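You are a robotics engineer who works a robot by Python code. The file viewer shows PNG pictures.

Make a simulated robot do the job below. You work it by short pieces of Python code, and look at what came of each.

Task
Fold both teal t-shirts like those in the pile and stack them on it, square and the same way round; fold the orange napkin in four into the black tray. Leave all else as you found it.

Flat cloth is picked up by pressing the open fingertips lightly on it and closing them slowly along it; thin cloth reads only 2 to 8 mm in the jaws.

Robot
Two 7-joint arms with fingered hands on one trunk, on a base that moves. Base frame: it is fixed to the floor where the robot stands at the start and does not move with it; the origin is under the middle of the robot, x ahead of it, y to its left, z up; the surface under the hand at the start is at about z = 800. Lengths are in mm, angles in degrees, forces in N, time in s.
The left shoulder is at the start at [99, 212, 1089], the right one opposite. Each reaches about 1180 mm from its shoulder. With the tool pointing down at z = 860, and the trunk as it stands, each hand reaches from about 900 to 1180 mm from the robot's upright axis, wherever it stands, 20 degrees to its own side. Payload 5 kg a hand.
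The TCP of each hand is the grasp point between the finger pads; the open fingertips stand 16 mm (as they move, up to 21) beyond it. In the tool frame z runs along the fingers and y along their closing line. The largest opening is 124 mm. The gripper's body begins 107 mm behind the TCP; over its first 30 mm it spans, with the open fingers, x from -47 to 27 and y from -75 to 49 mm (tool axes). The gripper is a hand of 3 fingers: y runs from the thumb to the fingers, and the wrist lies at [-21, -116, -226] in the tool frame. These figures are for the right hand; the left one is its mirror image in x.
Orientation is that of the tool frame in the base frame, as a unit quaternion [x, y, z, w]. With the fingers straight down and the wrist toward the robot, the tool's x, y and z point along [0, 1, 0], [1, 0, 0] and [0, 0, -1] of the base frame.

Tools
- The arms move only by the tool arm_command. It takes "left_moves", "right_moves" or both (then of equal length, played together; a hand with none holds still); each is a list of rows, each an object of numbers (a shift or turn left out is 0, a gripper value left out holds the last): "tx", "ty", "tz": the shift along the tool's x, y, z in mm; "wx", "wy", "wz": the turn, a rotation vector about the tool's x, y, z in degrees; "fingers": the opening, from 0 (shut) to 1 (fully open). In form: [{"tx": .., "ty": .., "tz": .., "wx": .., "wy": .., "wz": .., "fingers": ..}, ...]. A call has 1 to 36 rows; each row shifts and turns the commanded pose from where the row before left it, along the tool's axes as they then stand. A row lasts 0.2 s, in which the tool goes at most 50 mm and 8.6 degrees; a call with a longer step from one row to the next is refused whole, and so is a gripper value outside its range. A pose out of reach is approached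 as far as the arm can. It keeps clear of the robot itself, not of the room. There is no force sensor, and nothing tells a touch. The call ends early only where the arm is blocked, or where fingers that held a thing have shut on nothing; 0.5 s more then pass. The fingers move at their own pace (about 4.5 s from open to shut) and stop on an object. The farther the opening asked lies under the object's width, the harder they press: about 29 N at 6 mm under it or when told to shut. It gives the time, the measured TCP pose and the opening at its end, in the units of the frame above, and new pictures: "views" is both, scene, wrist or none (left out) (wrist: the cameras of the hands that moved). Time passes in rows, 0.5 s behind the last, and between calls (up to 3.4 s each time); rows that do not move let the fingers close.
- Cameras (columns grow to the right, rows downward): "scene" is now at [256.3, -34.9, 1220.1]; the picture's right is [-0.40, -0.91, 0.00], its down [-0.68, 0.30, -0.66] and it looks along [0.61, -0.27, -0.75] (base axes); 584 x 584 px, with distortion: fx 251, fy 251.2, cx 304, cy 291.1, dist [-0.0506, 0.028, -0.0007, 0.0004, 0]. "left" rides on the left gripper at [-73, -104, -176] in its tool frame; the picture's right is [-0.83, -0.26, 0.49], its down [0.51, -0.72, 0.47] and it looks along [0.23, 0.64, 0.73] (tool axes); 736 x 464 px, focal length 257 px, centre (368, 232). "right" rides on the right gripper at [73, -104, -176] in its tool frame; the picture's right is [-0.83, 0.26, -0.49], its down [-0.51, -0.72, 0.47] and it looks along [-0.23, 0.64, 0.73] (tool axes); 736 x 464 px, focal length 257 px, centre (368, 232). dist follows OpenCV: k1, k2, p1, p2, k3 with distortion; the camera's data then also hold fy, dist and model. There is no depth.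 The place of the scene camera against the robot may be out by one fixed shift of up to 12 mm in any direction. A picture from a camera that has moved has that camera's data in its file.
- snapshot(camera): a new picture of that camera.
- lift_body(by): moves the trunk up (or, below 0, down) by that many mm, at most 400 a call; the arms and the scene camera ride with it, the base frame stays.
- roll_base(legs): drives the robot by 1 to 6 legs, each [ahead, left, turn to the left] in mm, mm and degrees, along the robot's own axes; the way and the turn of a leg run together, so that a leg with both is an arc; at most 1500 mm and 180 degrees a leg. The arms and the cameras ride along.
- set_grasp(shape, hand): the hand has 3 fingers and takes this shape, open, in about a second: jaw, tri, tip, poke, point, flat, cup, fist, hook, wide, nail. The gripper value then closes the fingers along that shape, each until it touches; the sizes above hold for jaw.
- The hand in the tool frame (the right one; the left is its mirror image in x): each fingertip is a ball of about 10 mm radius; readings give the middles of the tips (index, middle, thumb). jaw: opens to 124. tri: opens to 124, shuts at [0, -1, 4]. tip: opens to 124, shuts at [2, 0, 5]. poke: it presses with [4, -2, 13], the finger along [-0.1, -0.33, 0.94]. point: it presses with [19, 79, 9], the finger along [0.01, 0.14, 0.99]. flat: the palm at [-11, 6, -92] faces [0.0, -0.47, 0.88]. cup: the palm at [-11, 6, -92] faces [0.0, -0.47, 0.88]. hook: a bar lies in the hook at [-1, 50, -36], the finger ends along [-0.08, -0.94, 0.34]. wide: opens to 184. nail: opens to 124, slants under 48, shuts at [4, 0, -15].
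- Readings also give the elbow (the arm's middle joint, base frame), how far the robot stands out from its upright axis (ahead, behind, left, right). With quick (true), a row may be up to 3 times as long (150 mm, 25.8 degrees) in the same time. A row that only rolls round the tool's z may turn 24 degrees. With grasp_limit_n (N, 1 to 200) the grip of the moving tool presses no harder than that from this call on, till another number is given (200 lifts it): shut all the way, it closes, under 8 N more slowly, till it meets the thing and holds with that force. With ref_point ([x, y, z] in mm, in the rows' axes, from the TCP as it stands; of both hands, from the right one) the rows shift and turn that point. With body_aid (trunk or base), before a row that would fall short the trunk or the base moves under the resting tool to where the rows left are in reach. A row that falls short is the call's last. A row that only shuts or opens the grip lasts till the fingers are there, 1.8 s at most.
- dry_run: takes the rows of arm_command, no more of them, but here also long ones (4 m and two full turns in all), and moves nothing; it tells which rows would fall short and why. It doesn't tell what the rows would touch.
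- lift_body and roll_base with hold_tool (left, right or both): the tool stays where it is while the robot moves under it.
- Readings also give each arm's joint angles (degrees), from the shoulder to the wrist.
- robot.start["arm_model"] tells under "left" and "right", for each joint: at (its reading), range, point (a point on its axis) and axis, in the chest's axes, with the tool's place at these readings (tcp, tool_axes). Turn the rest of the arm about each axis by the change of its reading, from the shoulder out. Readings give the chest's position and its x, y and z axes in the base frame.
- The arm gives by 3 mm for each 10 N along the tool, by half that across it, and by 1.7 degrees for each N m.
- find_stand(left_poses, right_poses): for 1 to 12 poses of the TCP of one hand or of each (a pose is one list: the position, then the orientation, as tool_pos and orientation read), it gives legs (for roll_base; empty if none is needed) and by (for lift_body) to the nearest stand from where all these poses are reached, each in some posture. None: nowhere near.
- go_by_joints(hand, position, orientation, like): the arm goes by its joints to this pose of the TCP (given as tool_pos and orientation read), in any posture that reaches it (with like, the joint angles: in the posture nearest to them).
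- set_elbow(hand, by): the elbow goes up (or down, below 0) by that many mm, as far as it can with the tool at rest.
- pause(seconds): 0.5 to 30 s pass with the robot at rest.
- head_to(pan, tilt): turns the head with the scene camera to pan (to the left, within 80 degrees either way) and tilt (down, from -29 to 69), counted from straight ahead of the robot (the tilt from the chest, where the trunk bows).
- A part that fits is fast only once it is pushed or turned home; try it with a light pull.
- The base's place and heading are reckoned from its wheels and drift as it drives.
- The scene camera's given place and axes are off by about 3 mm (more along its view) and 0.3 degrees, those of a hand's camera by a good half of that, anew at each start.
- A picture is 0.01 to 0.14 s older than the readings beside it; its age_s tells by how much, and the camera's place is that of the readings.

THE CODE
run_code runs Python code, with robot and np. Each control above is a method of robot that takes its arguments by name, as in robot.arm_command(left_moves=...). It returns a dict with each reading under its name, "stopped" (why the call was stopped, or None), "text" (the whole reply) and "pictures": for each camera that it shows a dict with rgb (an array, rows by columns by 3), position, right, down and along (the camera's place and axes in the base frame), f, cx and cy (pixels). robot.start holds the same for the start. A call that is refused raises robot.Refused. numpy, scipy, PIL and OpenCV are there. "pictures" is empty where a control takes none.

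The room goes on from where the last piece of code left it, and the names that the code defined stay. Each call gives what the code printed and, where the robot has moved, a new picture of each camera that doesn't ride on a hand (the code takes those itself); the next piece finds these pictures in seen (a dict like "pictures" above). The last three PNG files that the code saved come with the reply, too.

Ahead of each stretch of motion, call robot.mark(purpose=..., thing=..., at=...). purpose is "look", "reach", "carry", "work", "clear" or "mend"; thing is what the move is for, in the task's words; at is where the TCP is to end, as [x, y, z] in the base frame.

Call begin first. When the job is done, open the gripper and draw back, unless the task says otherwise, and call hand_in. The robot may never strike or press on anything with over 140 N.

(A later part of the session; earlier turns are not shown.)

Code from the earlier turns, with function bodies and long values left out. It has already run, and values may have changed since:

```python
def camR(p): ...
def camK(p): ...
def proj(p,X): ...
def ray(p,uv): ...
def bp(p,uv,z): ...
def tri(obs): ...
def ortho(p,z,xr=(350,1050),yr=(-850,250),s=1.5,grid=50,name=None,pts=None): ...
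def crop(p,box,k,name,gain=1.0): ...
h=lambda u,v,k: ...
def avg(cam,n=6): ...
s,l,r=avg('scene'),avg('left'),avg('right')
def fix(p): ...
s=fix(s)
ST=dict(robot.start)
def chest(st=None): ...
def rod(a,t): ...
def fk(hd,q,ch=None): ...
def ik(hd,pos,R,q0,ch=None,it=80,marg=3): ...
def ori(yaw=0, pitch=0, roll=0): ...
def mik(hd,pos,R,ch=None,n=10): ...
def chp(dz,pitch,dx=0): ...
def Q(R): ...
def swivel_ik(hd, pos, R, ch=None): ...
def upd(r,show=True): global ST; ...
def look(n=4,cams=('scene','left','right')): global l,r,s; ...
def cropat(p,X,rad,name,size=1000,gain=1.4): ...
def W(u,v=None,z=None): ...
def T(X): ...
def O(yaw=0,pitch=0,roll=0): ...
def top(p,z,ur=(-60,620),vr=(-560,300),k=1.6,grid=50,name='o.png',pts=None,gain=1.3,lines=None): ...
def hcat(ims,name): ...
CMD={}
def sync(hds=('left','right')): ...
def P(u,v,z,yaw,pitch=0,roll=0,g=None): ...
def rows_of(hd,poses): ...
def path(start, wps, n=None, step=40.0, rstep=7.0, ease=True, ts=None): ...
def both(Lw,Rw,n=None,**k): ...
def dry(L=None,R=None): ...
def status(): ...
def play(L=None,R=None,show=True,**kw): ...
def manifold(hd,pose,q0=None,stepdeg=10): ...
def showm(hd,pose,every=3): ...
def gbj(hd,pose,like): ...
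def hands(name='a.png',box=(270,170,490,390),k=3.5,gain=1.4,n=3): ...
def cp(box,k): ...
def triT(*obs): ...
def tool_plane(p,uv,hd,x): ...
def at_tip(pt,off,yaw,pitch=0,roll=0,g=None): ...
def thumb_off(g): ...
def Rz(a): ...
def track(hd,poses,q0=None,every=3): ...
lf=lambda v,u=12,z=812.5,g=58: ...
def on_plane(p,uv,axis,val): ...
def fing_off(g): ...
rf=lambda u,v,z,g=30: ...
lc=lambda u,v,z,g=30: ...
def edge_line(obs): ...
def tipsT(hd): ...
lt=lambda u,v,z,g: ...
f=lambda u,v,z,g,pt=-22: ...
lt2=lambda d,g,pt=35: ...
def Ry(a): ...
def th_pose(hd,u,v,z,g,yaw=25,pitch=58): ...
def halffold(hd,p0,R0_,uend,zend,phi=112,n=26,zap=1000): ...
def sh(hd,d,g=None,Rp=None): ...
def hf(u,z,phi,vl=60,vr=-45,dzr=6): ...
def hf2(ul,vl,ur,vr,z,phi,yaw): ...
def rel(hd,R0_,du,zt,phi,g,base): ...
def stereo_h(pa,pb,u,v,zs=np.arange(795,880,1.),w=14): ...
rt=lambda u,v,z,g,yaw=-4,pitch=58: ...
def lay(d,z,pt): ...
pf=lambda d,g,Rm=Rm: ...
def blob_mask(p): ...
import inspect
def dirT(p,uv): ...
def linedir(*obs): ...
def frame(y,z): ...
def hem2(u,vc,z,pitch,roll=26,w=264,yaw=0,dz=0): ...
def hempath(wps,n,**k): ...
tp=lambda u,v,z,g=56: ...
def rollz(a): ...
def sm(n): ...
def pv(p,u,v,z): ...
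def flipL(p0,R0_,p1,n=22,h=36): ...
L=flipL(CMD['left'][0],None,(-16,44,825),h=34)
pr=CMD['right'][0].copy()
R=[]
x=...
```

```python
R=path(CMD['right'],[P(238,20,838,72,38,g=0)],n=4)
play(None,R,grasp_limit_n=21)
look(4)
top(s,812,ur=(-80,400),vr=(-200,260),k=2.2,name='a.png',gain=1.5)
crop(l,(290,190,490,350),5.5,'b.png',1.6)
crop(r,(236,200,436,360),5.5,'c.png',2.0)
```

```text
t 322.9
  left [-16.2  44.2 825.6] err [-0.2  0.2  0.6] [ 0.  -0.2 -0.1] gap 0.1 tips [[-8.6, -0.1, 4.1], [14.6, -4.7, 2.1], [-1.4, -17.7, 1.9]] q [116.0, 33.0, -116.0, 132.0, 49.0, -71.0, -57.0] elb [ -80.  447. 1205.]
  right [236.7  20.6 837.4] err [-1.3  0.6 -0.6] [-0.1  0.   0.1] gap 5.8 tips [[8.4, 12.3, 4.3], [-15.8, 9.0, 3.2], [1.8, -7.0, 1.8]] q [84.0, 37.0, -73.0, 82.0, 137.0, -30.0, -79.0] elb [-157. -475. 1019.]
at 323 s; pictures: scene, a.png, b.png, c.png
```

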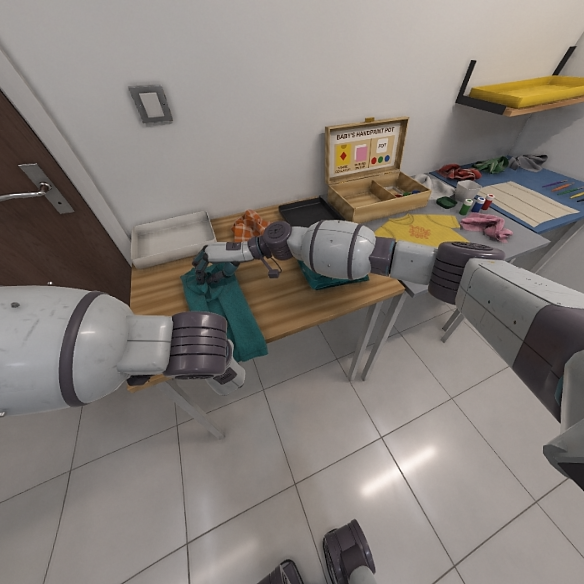

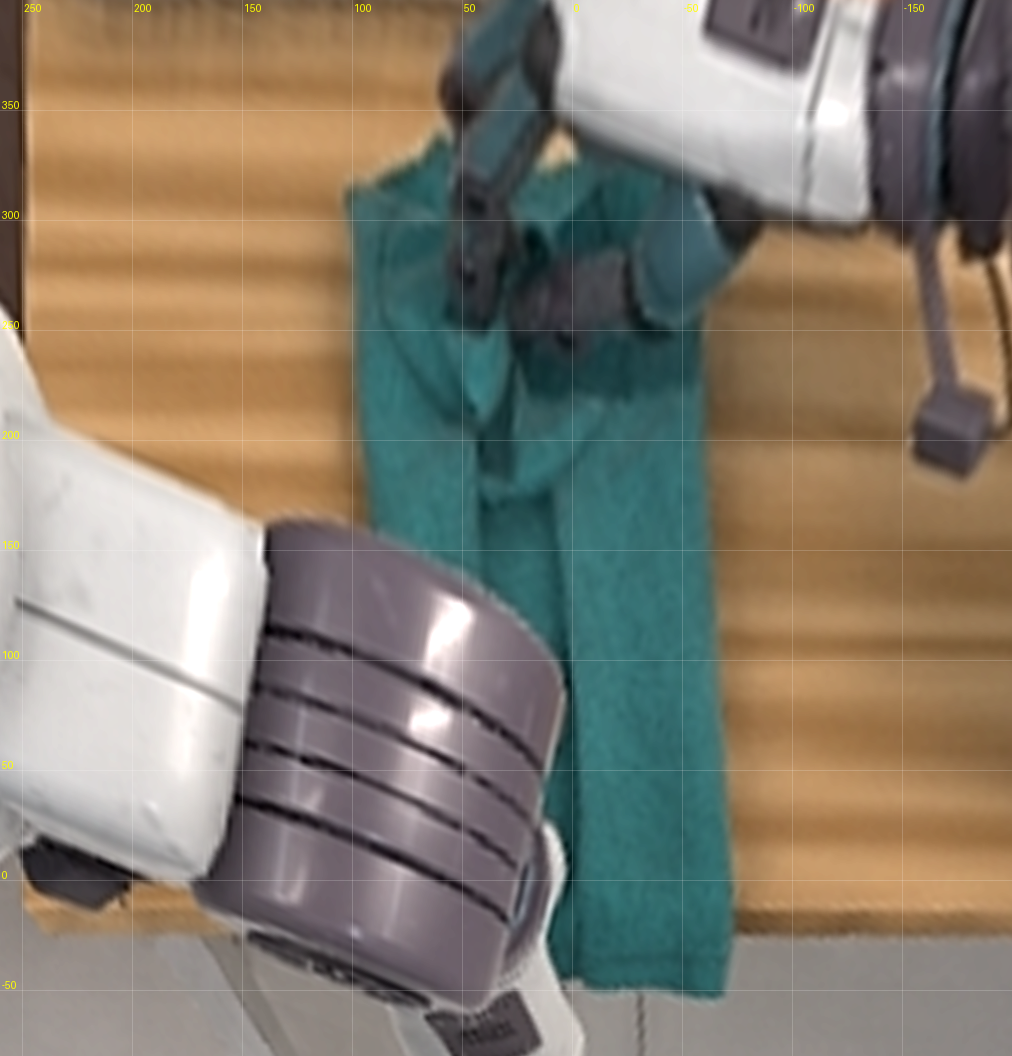

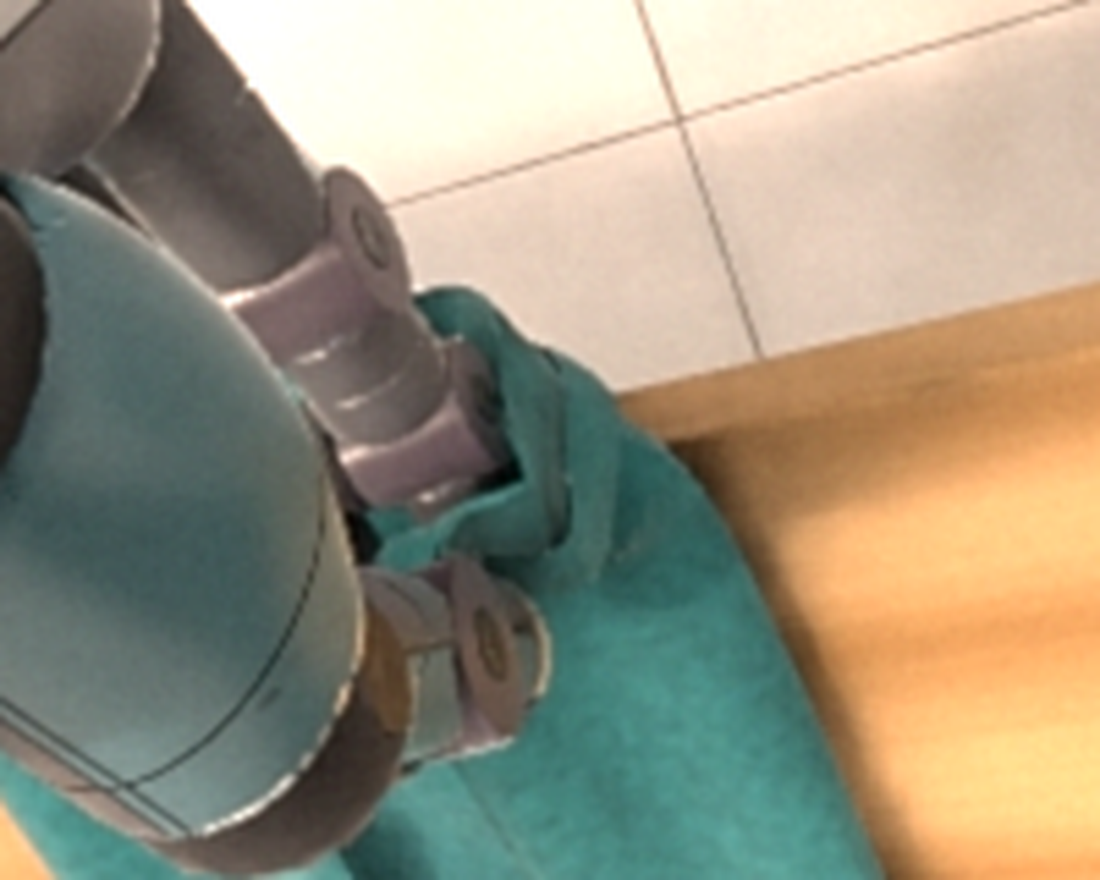

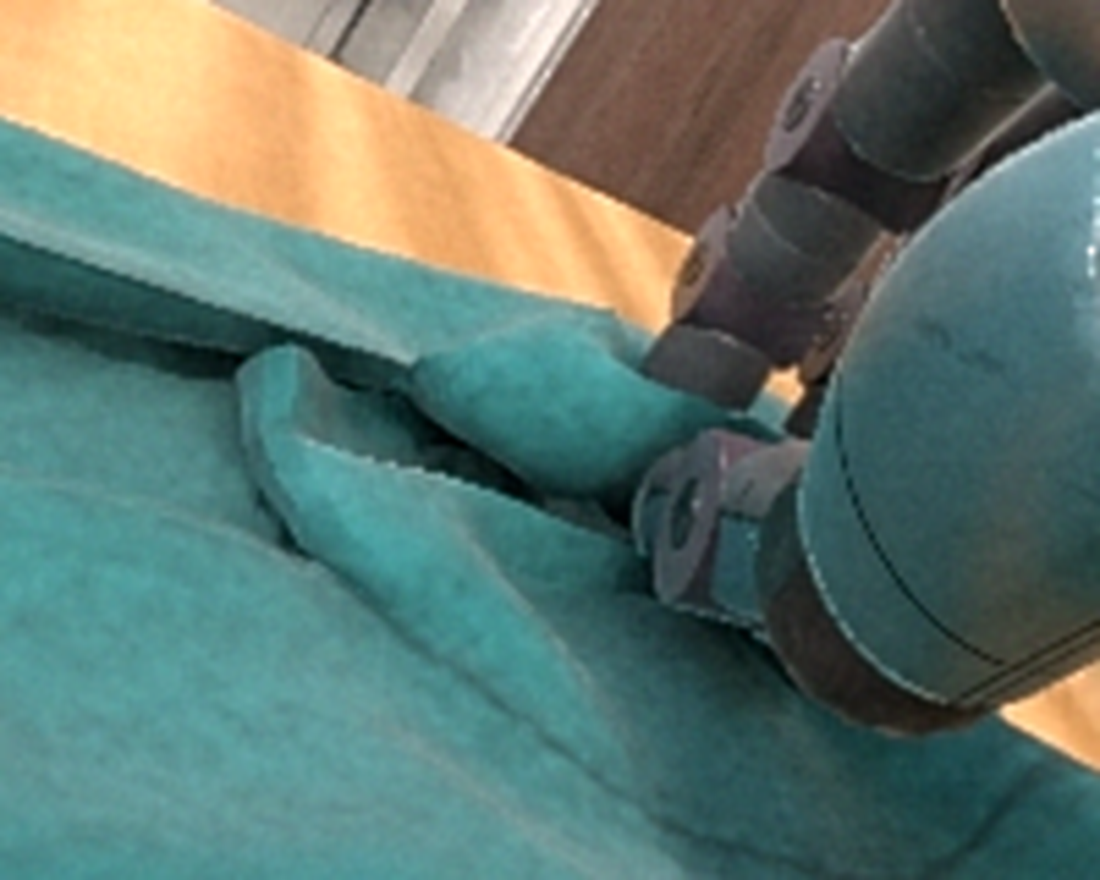

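```python
p,Rm,_=CMD['left']
L=[(p-Rm[:,1]*(g/2+4)*0.85*(g>0),Rm,g) for g in (8,20,24)]
q=L[-1];L+=path(q,[(q[0]+np.array([-8,-18,1]),Rm,24),(q[0]+np.array([-42,-26,6]),Rm,24),(np.array([-50,80,880.]),ori(0,50,0)@rollz(110),30),(np.array([-55,130,885.]),ori(-10,48,0)@rollz(55),40)],n=19)
p,Rm,_=CMD['right']
R=[(p+Rm[:,1]*g/2*0.4,Rm,g) for g in (12,24,30)]
q=R[-1];R+=path(q,[(q[0]+np.array([0,-24,24]),Rm,32),P(232,-45,895,80,25,0,g=32)],n=8)
R+=[R[-1]]*(len(L)-len(R))
track('left',L,every=5);dry(L,R)
robot.mark(purpose='clear',thing='second teal t-shirt, both sides folded',at=W(L[-1][0]).round().tolist())
play(L,R)
look(4)
top(s,812,ur=(-80,400),vr=(-200,260),k=2.2,name='a.png',gain=1.5)
crop(l,(230,100,736,464),2.2,'b.png',1.5)
top(r,815,ur=(100,400),vr=(-120,200),k=3.2,name='c.png',gain=1.8)
```

```text
0 True [116, 34, -115, 132, 50, -72, -58] m 12 elb [ -84.  453. 1202.] wr [-129.   37. 1056.]
5 True [110, 34, -108, 136, 48, -77, -52] m 7 elb [ -87.  451. 1167.] wr [-167.   25. 1072.]
9 False [103, 48, -100, 141, 40, -64, -42] m 3 elb [-168.  546. 1138.] wr [-168.  107. 1084.]
10 False [104, 52, -101, 141, 39, -58, -38] m 3 elb [-185.  565. 1149.] wr [-163.  127. 1082.]
11 False [107, 55, -105, 141, 36, -51, -32] m 3 elb [-200.  581. 1165.] wr [-160.  149. 1078.]
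12 False [109, 57, -108, 141, 32, -45, -25] m 3 elb [-217.  596. 1177.] wr [-160.  170. 1071.]
13 False [109, 60, -110, 141, 26, -40, -18] m 3 elb [-237.  610. 1179.] wr [-163.  189. 1062.]
14 False [106, 63, -109, 141, 21, -36, -12] m 3 elb [-260.  623. 1173.] wr [-167.  207. 1053.]
15 False [102, 66, -106, 141, 16, -32, -5] m 3 elb [-285.  635. 1161.] wr [-173.  223. 1044.]
16 False [95, 69, -100, 141, 10, -30, 2] m 3 elb [-312.  645. 1147.] wr [-180.  238. 1033.]
17 False [86, 71, -93, 141, 3, -27, 9] m 3 elb [-339.  652. 1132.] wr [-188.  251. 1022.]
18 False [76, 73, -84, 141, -5, -25, 18] m 3 elb [-365.  658. 1118.] wr [-197.  261. 1011.]
19 False [65, 74, -74, 141, -14, -24, 28] m 3 elb [-389.  660. 1105.] wr [-207.  270. 1001.]
20 False [54, 74, -65, 141, -21, -24, 37] m 3 elb [-411.  661. 1092.] wr [-217.  276.  991.]
21 False [48, 73, -59, 141, -23, -24, 40] m 3 elb [-424.  661. 1082.] wr [-221.  279.  987.]
left_moves 22 max 35.4 6.4
right_moves 22 max 17.1 3.2
left hand would fall short: row 15 (row 15: joint 4 at its end (1 is at the shoulder); short by 7.0 mm and 6.0 degrees; another posture of the arm reaches the last pose; with body_aid the robot looks for a place from which the rows are in reach)
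left fingertips at the last pose, as now bent (base frame): [[361.0, -8.0, 878.0], [375.0, 6.0, 892.0], [362.0, 12.0, 876.0]]
right fingertips at the last pose, as now bent (base frame): [[630.0, -185.0, 896.0], [653.0, -194.0, 896.0], [633.0, -205.0, 891.0]]
t 326.4
  left [-47.6  82.1 879.7] err [  7.4 -47.9  -5.3] [ 39.1  -5.1 -25.7] gap 37.9 tips [[-8.1, 30.3, 4.8], [15.0, 30.0, 4.7], [0.3, -30.4, 3.9]] q [99.0, 62.0, -100.0, 144.0, 26.0, -45.0, -22.0] elb [-257.  617. 1146.]
  right [231.5 -44.3 894.7] err [-0.5  0.7 -0.3] [ 0.  -0.1  0.1] gap 32.1 tips [[8.3, 25.8, 5.4], [-16.3, 25.0, 5.3], [0.6, -27.1, 2.5]] q [98.0, 42.0, -82.0, 83.0, 132.0, -43.0, -68.0] elb [-137. -504. 1111.]
at 326 s; pictures: scene, a.png, b.png, c.png
```

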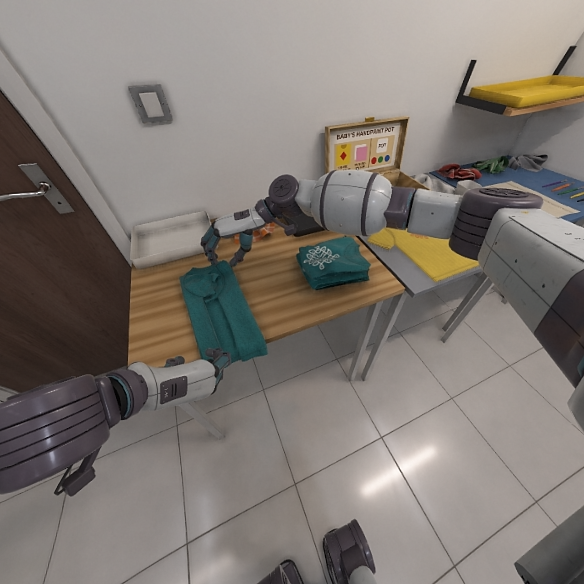

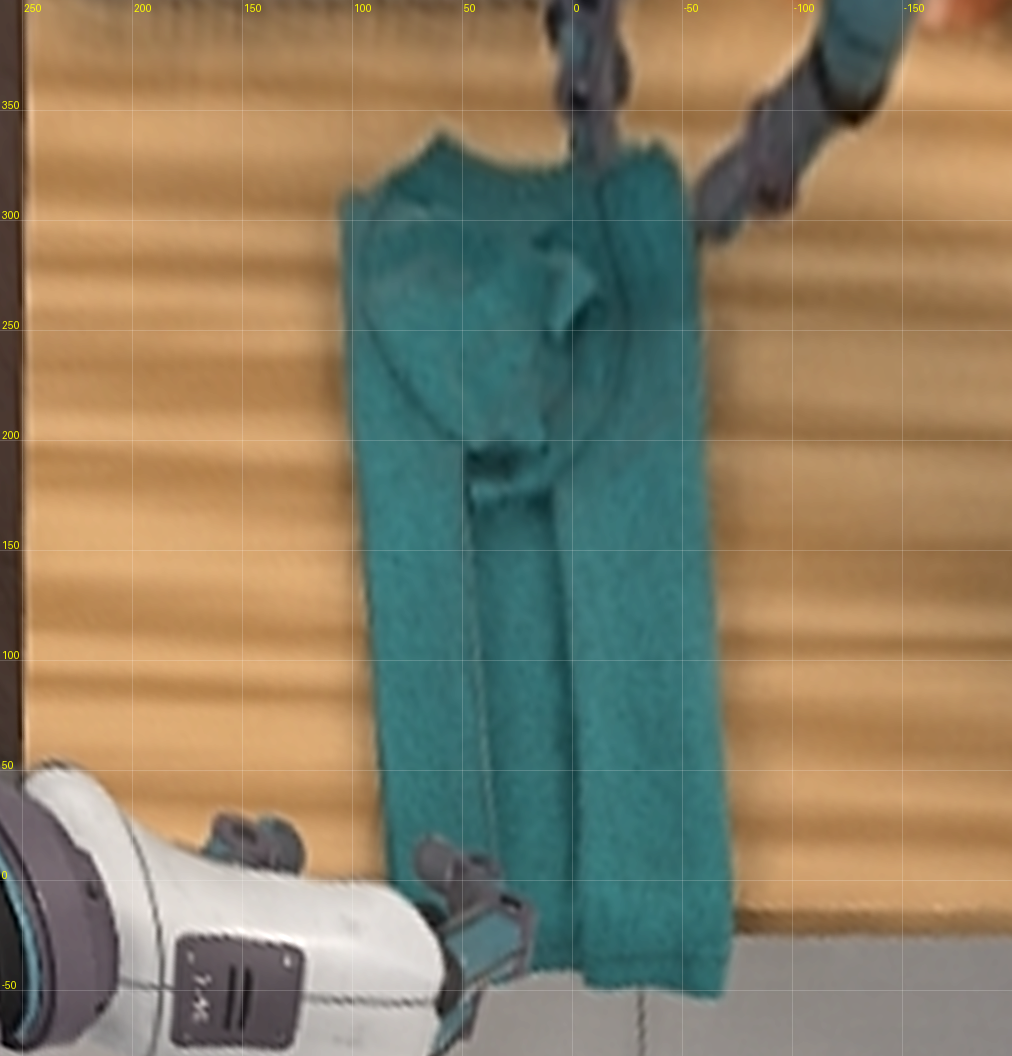

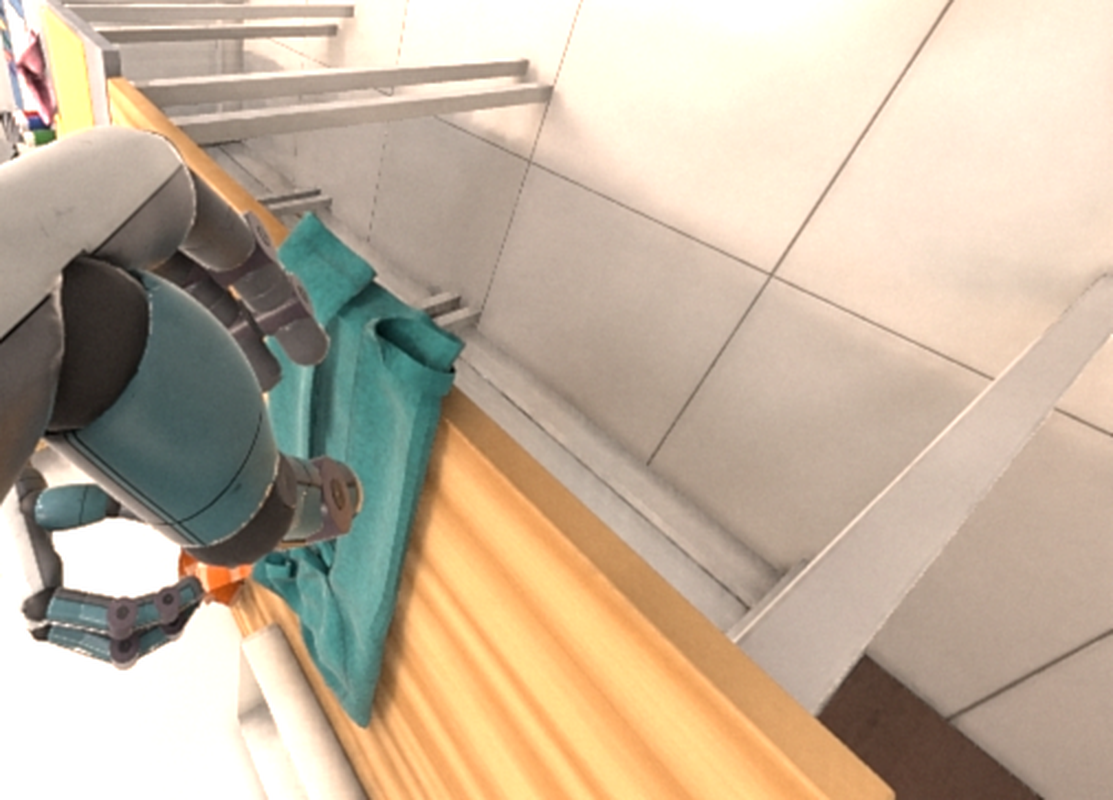

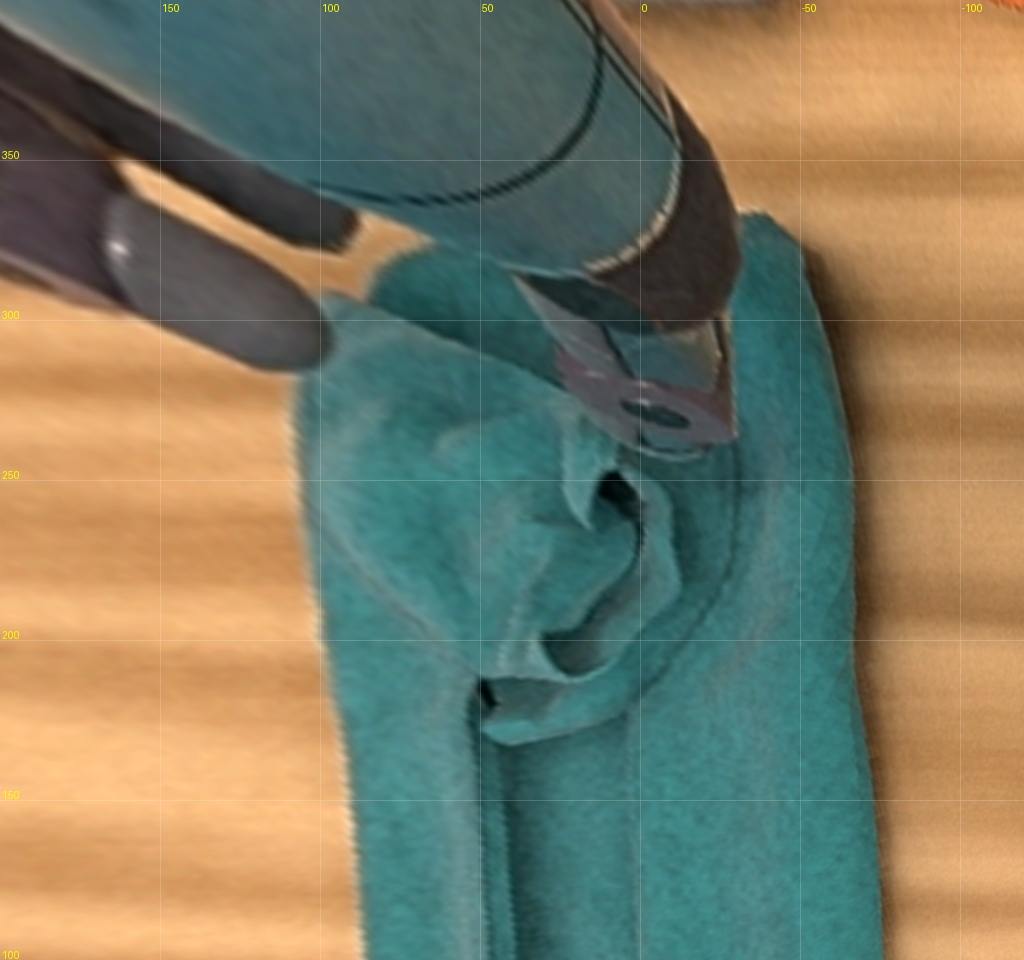

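```python
sync(['left']); print(CMD['left'])
print(ST['text'][-1200:])
crop(l,(340,180,470,310),8,'b.png',1.6)
cropat(r,W([235,15,825]),70,'c.png',1000,2.2)
cropat(l,W([240,30,825]),90,'a.png',900,1.6)
```

```text
(array([-47.59564645,  82.06165023, 879.7       ]), array([[ 0.61416697, -0.20640346,  0.76170634],
       [-0.3111204 , -0.95034715, -0.00666275],
       [ 0.72526066, -0.23289034, -0.64788815]]), 40)
time: 0.0
left_tool_pos: [729.9, 17.9, 957.2]
left_orientation: [0.705, 0.709, -0.001, 0.0]
left_finger_gap: 123.7
left_shape: jaw
left_fingertips: [[-8.9, 71.8, 3.8], [15.9, 71.8, 4.6], [0.1, -71.9, 2.3]]
left_joint angles: [119.9, 33.9, -70.7, 115.6, 55.4, -98.1, 73.3]
left_elbow: [513.0, 450.9, 1056.2]
right_tool_pos: [643.4, -527.4, 1014.0]
right_orientation: [0.708, 0.706, 0.0, 0.004]
right_finger_gap: 123.7
right_shape: jaw
right_fingertips: [[9.1, 71.1, 4.2], [-14.9, 71.8, 5.3], [0.4, -71.6, 2.6]]
right_joint angles: [51.4, 102.8, -5.5, 113.7, 89.9, -60.1, 25.7]
right_elbow: [106.0, -678.9, 1197.1]
trunk travel left (down, up): [-277.0, 286.0]
robot x, y, heading: [1.8, -0.5, -0.1]
stands out: [820.0, 300.0, 540.0, 760.0]
chest position: [82.6, -0.0, 1100.6]
chest axes: [[0.8085, 0.0001, -0.5884], [-0.0001, 1.0, 0.0], [0.5884, 0.0001, 0.8085]]
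head pan, tilt: [-23.9, 48.4]
c.png (259, 218, 401, 360) 7.042253521126761
a.png (311, 318, 421, 428) 8.181818181818182
at 326 s; pictures: b.png, c.png, a.png
```

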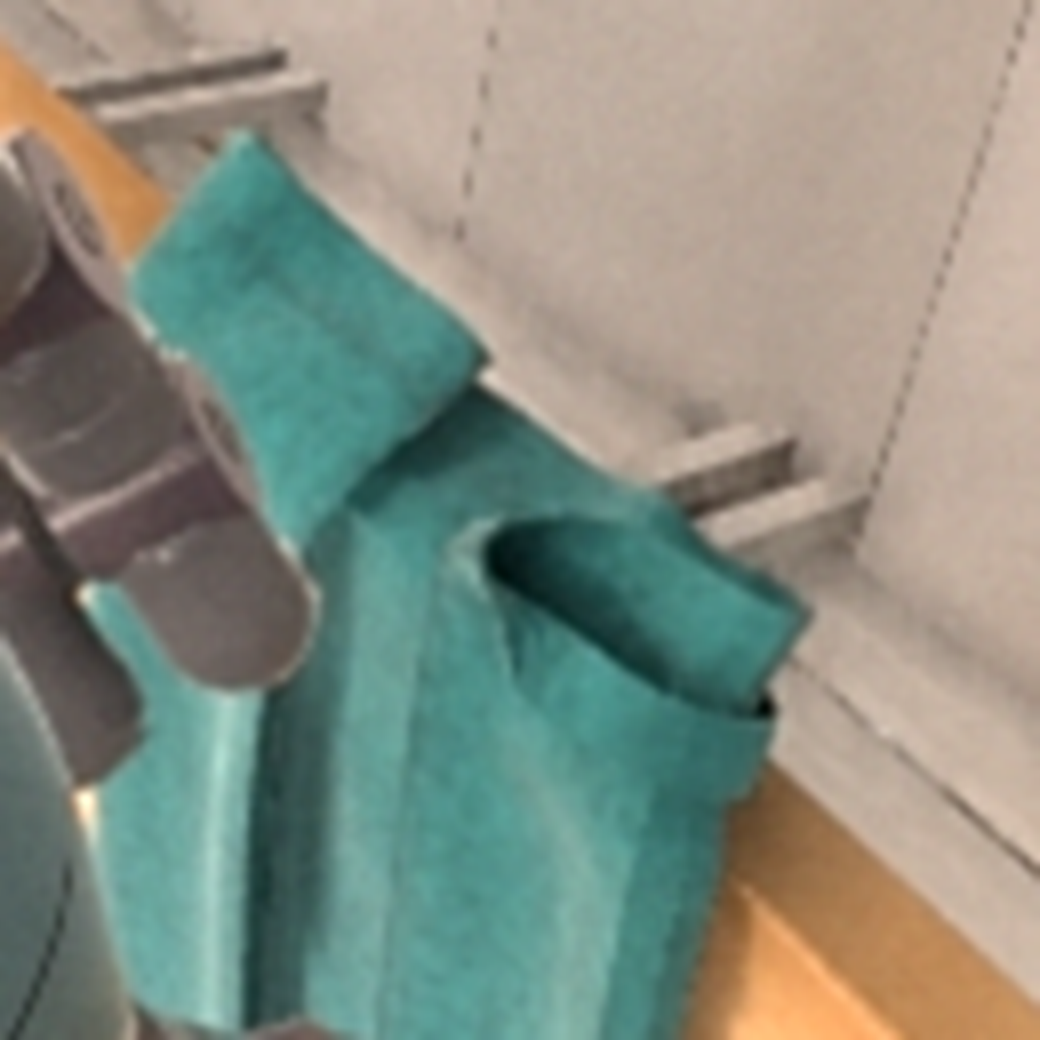

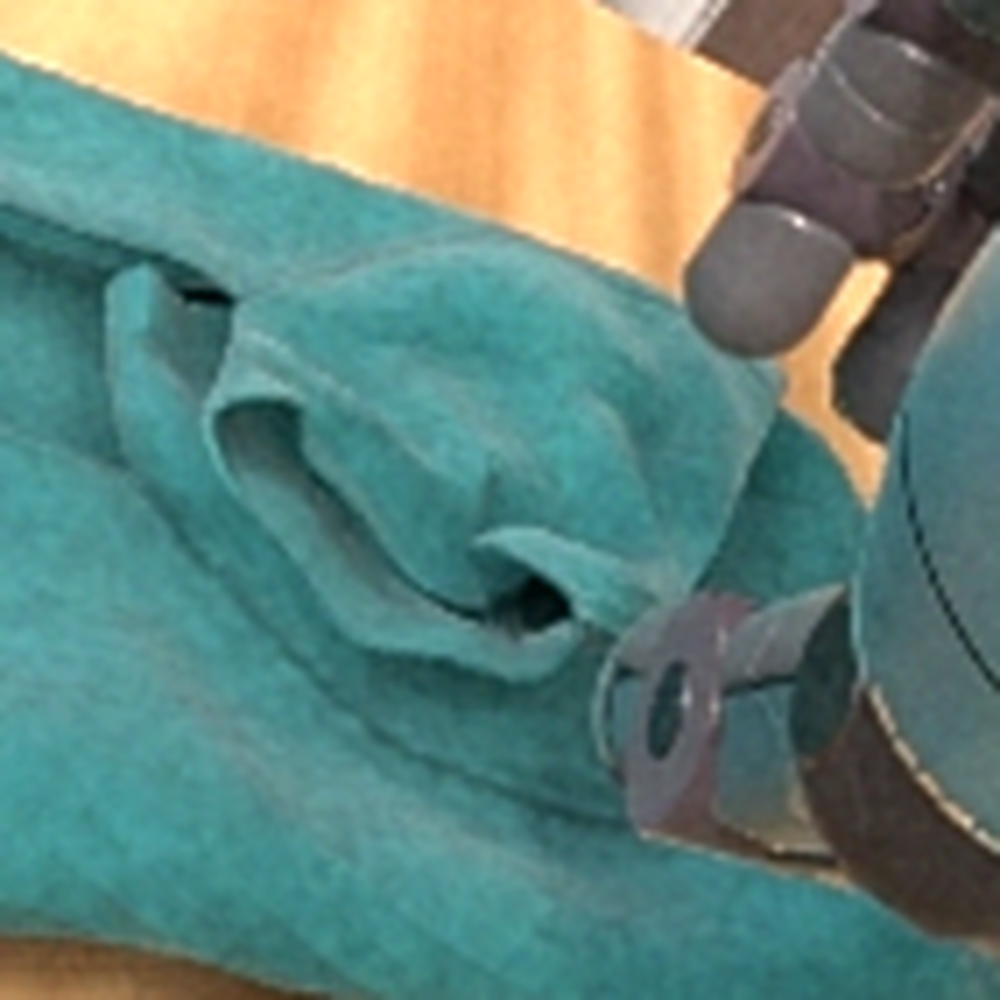

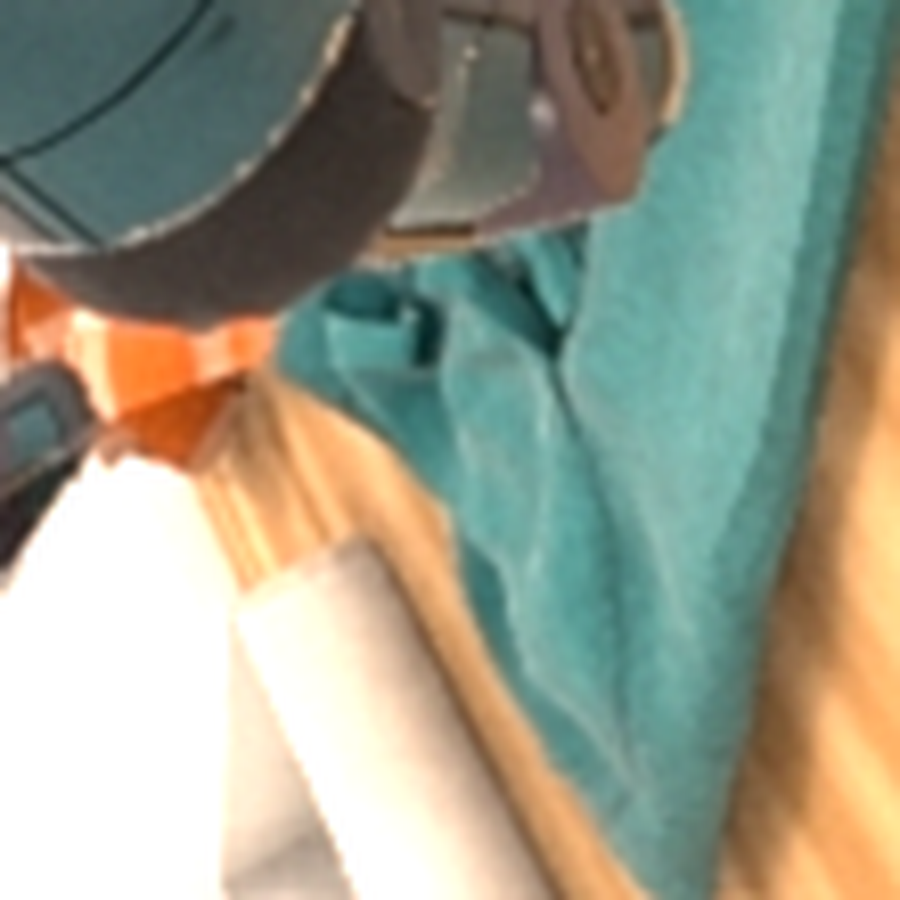

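```python
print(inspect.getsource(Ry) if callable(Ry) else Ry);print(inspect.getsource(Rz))
def ok(L=None,R=None):
    kw={}
    if L: kw['left_moves']=rows_of('left',L)[0]
    if R: kw['right_moves']=rows_of('right',R)[0]
    t=robot.dry_run(**kw)['text'];good='every row is in reach' in t
    mx=max(max(np.linalg.norm([x['tx'],x['ty'],x['tz']])/50,np.linalg.norm([x['wx'],x['wy'],x['wz']])/8.6) for v in kw.values() for x in v)
    print('ok' if good else t.split('\n')[0:2],'step',round(mx,2));return good
vl,vr=58,-46
preL=th_pose('left',-60,vl+20,772,60);preR=th_pose('right',-64,vr-22,778,60)
Lw=[(np.array([-40,115,862.]),ori(-15,54,0)@rollz(70),48),(np.array([-45,115,838.]),ori(-25,58,0)@rollz(28),56),preL]
Rw=[P(195,-105,900,58,20,0,g=40),P(90,-140,905,28,17,5,g=50),P(-15,-135,870,22,42,5,g=60),preR]
R=path(CMD['right'],Rw,n=24);L=path(CMD['left'],Lw,n=20);L+=[L[-1]]*4
track('left',L,every=5);track('right',R,every=5);ok(L,R)
def half(cl_,cr_,wps):
    out=[[],[]]
    for (u,dv,z,ph) in wps:
        for o,c in zip(out,(cl_,cr_)): o.append((np.array([u,c[0][1]+dv,z+(c[0][2]-(cl_[0][2]+cr_[0][2])/2)]),Ry(ph)@c[1],0))
    return out
cL=th_pose('left',-21,vl,797,0);cR=th_pose('right',-22,vr,803,0)
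HL,HR=half(cL,cR,[(-50,0,814,0),(-78,0,818,0),(-25,2,862,8),(38,6,922,35),(100,9,958,55),(185,13,925,85),(250,15,843,108)])
ok(L[::2]+[cL]+HL,R[::2]+[cR]+HR)
print(HL[-1][1].round(2))
```

```text
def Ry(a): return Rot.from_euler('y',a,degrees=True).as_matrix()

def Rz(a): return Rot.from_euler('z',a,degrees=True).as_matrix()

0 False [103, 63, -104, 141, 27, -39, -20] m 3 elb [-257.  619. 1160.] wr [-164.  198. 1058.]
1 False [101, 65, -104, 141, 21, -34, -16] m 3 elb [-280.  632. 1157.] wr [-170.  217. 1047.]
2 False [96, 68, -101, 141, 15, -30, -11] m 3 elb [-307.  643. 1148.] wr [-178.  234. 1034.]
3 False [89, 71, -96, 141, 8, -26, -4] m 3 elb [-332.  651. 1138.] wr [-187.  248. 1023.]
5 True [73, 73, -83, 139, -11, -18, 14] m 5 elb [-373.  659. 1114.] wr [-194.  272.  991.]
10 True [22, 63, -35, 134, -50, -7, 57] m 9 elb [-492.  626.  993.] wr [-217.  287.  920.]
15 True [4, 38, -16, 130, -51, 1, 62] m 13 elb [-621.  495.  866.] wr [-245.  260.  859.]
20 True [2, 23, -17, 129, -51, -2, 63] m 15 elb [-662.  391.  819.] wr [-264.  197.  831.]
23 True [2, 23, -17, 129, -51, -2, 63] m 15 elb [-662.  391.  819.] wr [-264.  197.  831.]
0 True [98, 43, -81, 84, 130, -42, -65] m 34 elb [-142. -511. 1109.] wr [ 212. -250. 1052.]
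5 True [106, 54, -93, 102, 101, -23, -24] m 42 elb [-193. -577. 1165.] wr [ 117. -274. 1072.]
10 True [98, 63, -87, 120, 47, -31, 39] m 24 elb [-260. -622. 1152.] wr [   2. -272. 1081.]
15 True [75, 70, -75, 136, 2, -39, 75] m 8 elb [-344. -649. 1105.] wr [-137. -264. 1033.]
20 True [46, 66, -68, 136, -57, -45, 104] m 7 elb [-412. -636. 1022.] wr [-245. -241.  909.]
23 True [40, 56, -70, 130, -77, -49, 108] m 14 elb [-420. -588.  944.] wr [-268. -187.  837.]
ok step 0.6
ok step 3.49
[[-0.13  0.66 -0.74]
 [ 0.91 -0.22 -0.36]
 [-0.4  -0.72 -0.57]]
at 326 s; pictures: scene
```

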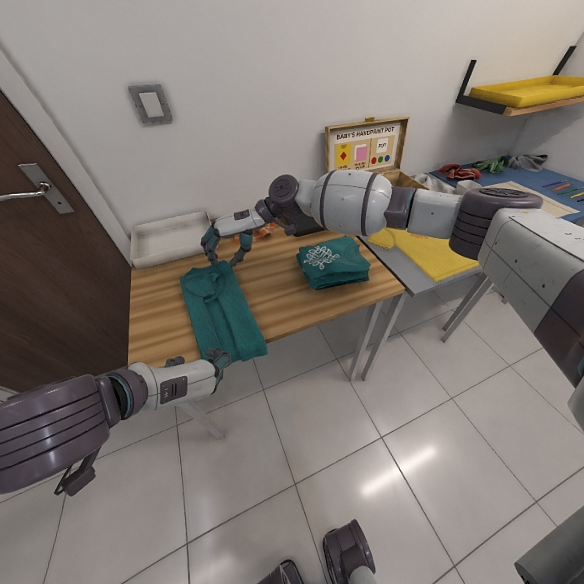

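```python
robot.mark(purpose='reach',thing='hem of the second teal t-shirt',at=W(cL[0]).round().tolist())
play(L,R)
look(4)
top(s,808,ur=(-80,400),vr=(-200,260),k=2.2,name='a.png',gain=1.5)
crop(l,(280,130,620,390),3.2,'b.png',1.5)
crop(r,(116,130,456,390),3.2,'c.png',1.9)
```

```text
t 331.6
  left [-43.8  70.2 809.7] err [-0.  -0.2  0.5] [ 0.2 -0.1 -0.2] gap 58.5 tips [[-7.6, 38.7, 4.8], [16.9, 39.3, 5.4], [-0.1, -41.0, 3.9]] q [2.0, 23.0, -17.0, 128.0, -47.0, -2.0, 59.0] elb [-662.  390.  820.]
  right [-48.8 -60.3 815.9] err [-1.   0.2  0.7] [-0.1 -0.   0.2] gap 58.0 tips [[8.1, 39.3, 5.1], [-16.0, 38.8, 5.4], [-0.3, -39.8, 3.2]] q [52.0, 57.0, -84.0, 130.0, -75.0, -56.0, 110.0] elb [-373. -596.  974.]
at 332 s; pictures: scene, a.png, b.png, c.png
```

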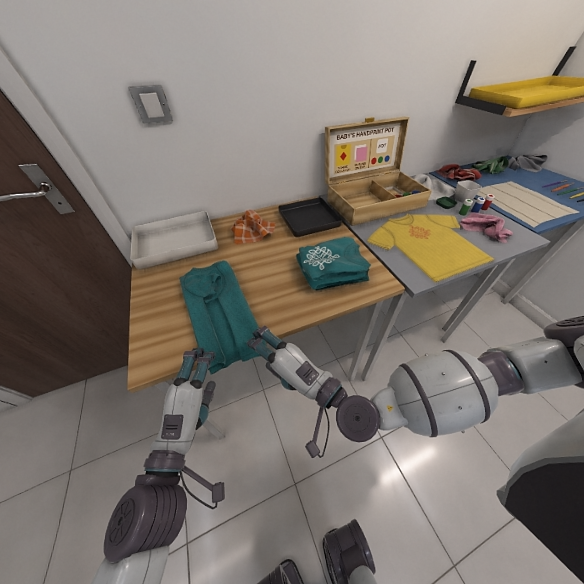

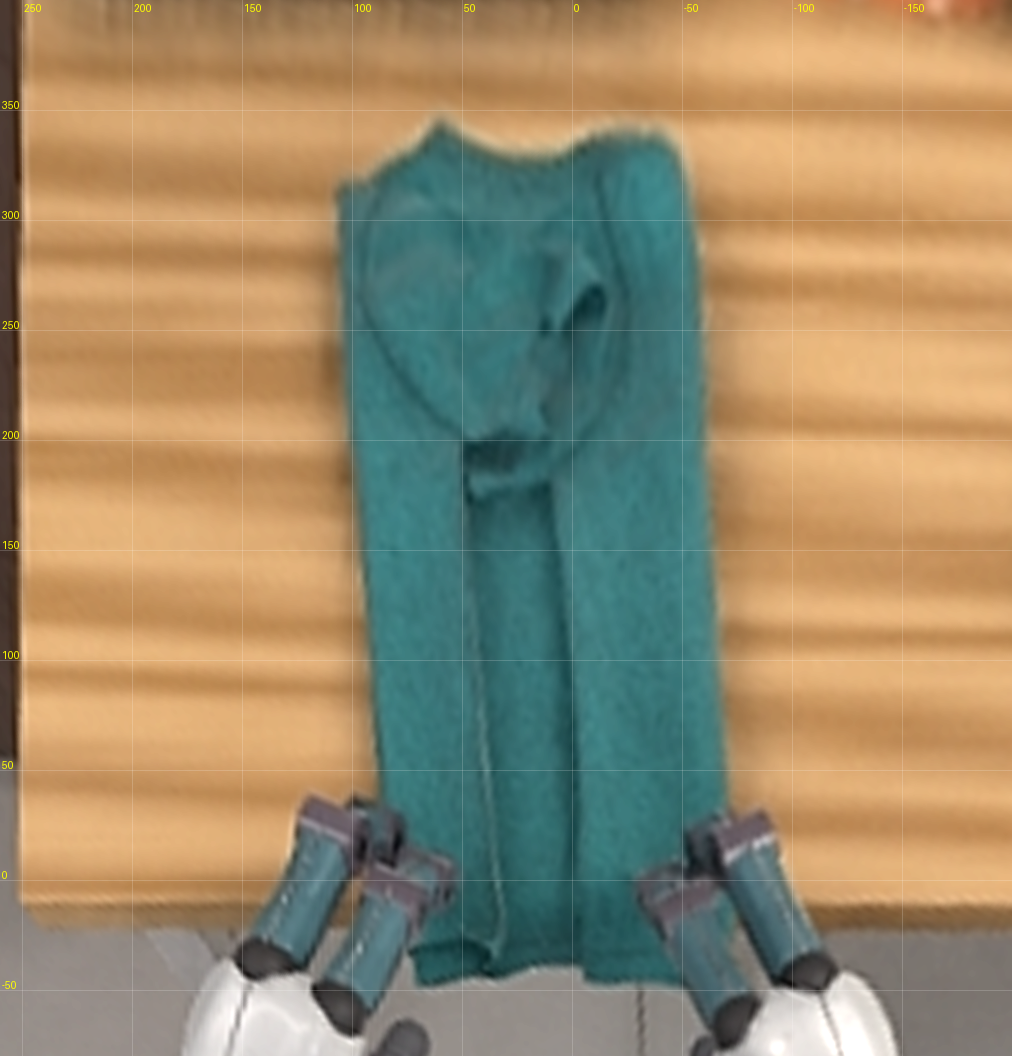

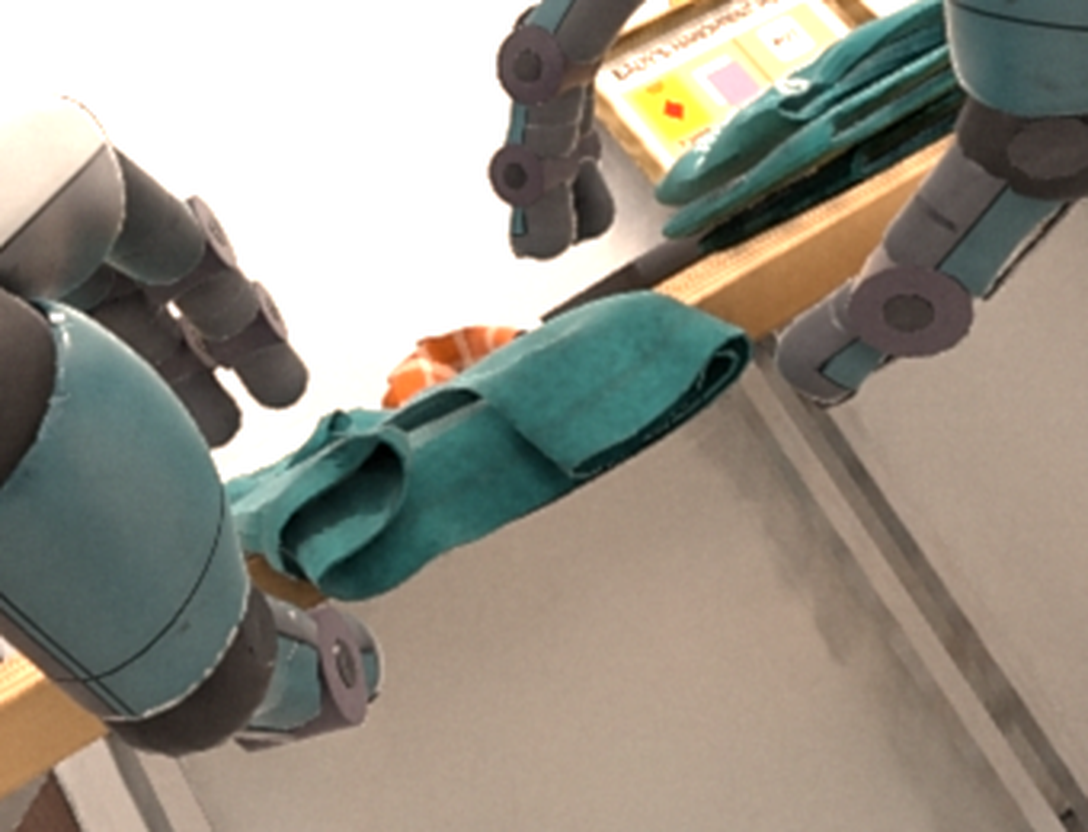

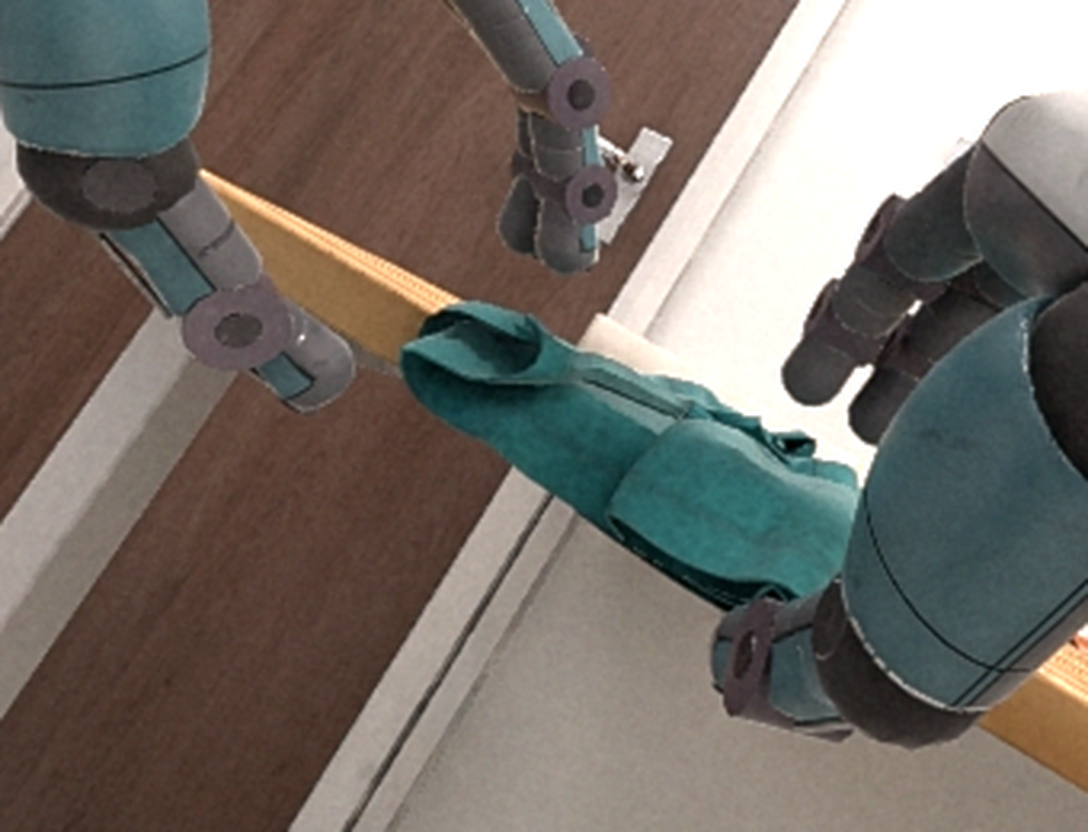

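```python
cl=cp((280,130),3.2);cr=cp((116,130),3.2)
print('L fold tip',triT((l,cl(318,588)),(r,cr(403,360))))
print('L mouth inner',triT((l,cl(400,440)),(r,cr(545,340))))
print('R flap corner',triT((l,cl(577,474)),(r,cr(610,515))))
print('edge L',on_plane(l,cl(255,560),0,-5),on_plane(l,cl(310,605),0,-5),'edge R',on_plane(r,cr(420,300),0,-5),on_plane(r,cr(1040,665),0,-5),on_plane(r,cr(985,720),0,-5))
for uv in [(355,598),(430,562),(500,522),(600,472),(700,405),(748,350)]: print(uv,[on_plane(l,cl(*uv),0,u)[1:].tolist() for u in (-15,-25,-35)])
for uv in [(420,405),(470,435),(540,485),(620,540),(720,605)]: print(uv,[on_plane(r,cr(*uv),0,u)[1:].tolist() for u in (-15,-25,-35)])
```

```text
L fold tip (array([-32.4,  71. , 788.4]), [4.1, 3.6])
L mouth inner (array([-37.1,  32.2, 813.2]), [5.7, 5.3])
R flap corner (array([-30. ,  -9.8, 779.5]), [5.3, 5.3])
edge L [ -5.   81.2 797.8] [ -5.   73.1 778.5] edge R [ -5.   95.8 808.6] [  -5.  -137.2  806.9] [  -5.  -130.2  785.8]
(355, 598) [[61.5, 775.1], [62.7, 776.7], [63.9, 778.3]]
(430, 562) [[37.1, 772.8], [39.2, 774.5], [41.4, 776.2]]
(500, 522) [[12.4, 772.1], [15.6, 773.8], [18.8, 775.5]]
(600, 472) [[-23.4, 769.2], [-18.7, 771.1], [-14.1, 772.9]]
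(700, 405) [[-64.4, 770.6], [-58.0, 772.4], [-51.7, 774.2]]
(748, 350) [[-89.6, 777.3], [-82.2, 778.9], [-74.9, 780.4]]
(420, 405) [[68.2, 780.3], [62.2, 781.9], [56.1, 783.6]]
(470, 435) [[47.8, 780.5], [42.6, 782.1], [37.4, 783.7]]
(540, 485) [[18.8, 778.6], [14.8, 780.3], [10.8, 782.0]]
(620, 540) [[-12.3, 777.1], [-15.1, 778.9], [-17.9, 780.6]]
(720, 605) [[-48.4, 776.3], [-49.8, 778.0], [-51.1, 779.8]]
at 332 s; pictures: none, as the robot has not moved
```

```python
vl,vr=58,-47
tl=lambda u,z,g,dv=0: th_pose('left',u,vl+dv,z,g);tr=lambda u,z,g,dv=0: th_pose('right',u,vr+dv,z,g)
L=path(CMD['left'],[tl(-44,758,68,10),tl(-12,759,68)],n=6)+[tl(-13,768,66),tl(-16.5,776,62),tl(-17,786,56),tl(-19,794,46)]+[tl(-20,797,g) for g in (36,26,16,8,0,0,0,0,0)]
R=path(CMD['right'],[tr(-46,763,68,-10),tr(-12,764,68)],n=6)+[tr(-13,775,66),tr(-16.5,784,62),tr(-17,793,56),tr(-19,801,46)]+[tr(-21,804,g) for g in (36,26,16,8,0,0,0,0,0)]
if ok(L,R):
    play(L,R,grasp_limit_n=22)
    look(4)
    top(s,808,ur=(-80,400),vr=(-200,260),k=2.2,name='a.png',gain=1.5)
    crop(l,(280,130,620,390),3.2,'b.png',1.5)
    crop(r,(116,130,456,390),3.2,'c.png',1.9)
```

```text
ok step 0.26
t 335.8
  left [-19.1  56.7 812. ] err [-1.  -0.5  3.3] [ 0.2 -0.4 -0.2] gap 4.0 tips [[-7.3, -2.8, 3.4], [15.2, 1.6, 5.1], [-0.8, -23.7, 2.1]] q [6.0, 24.0, -20.0, 127.0, -48.0, -5.0, 61.0] elb [-627.  395.  809.]
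  right [-20.8 -45.6 816.8] err [-1.7  0.5  1.1] [-0.2 -0.   0.3] gap 0.0 tips [[12.5, 5.7, 5.7], [-16.2, 6.6, 6.0], [1.1, -13.2, 4.3]] q [56.0, 55.0, -84.0, 128.0, -72.0, -55.0, 109.0] elb [-351. -583.  965.]
at 336 s; pictures: scene, a.png, b.png, c.png
```

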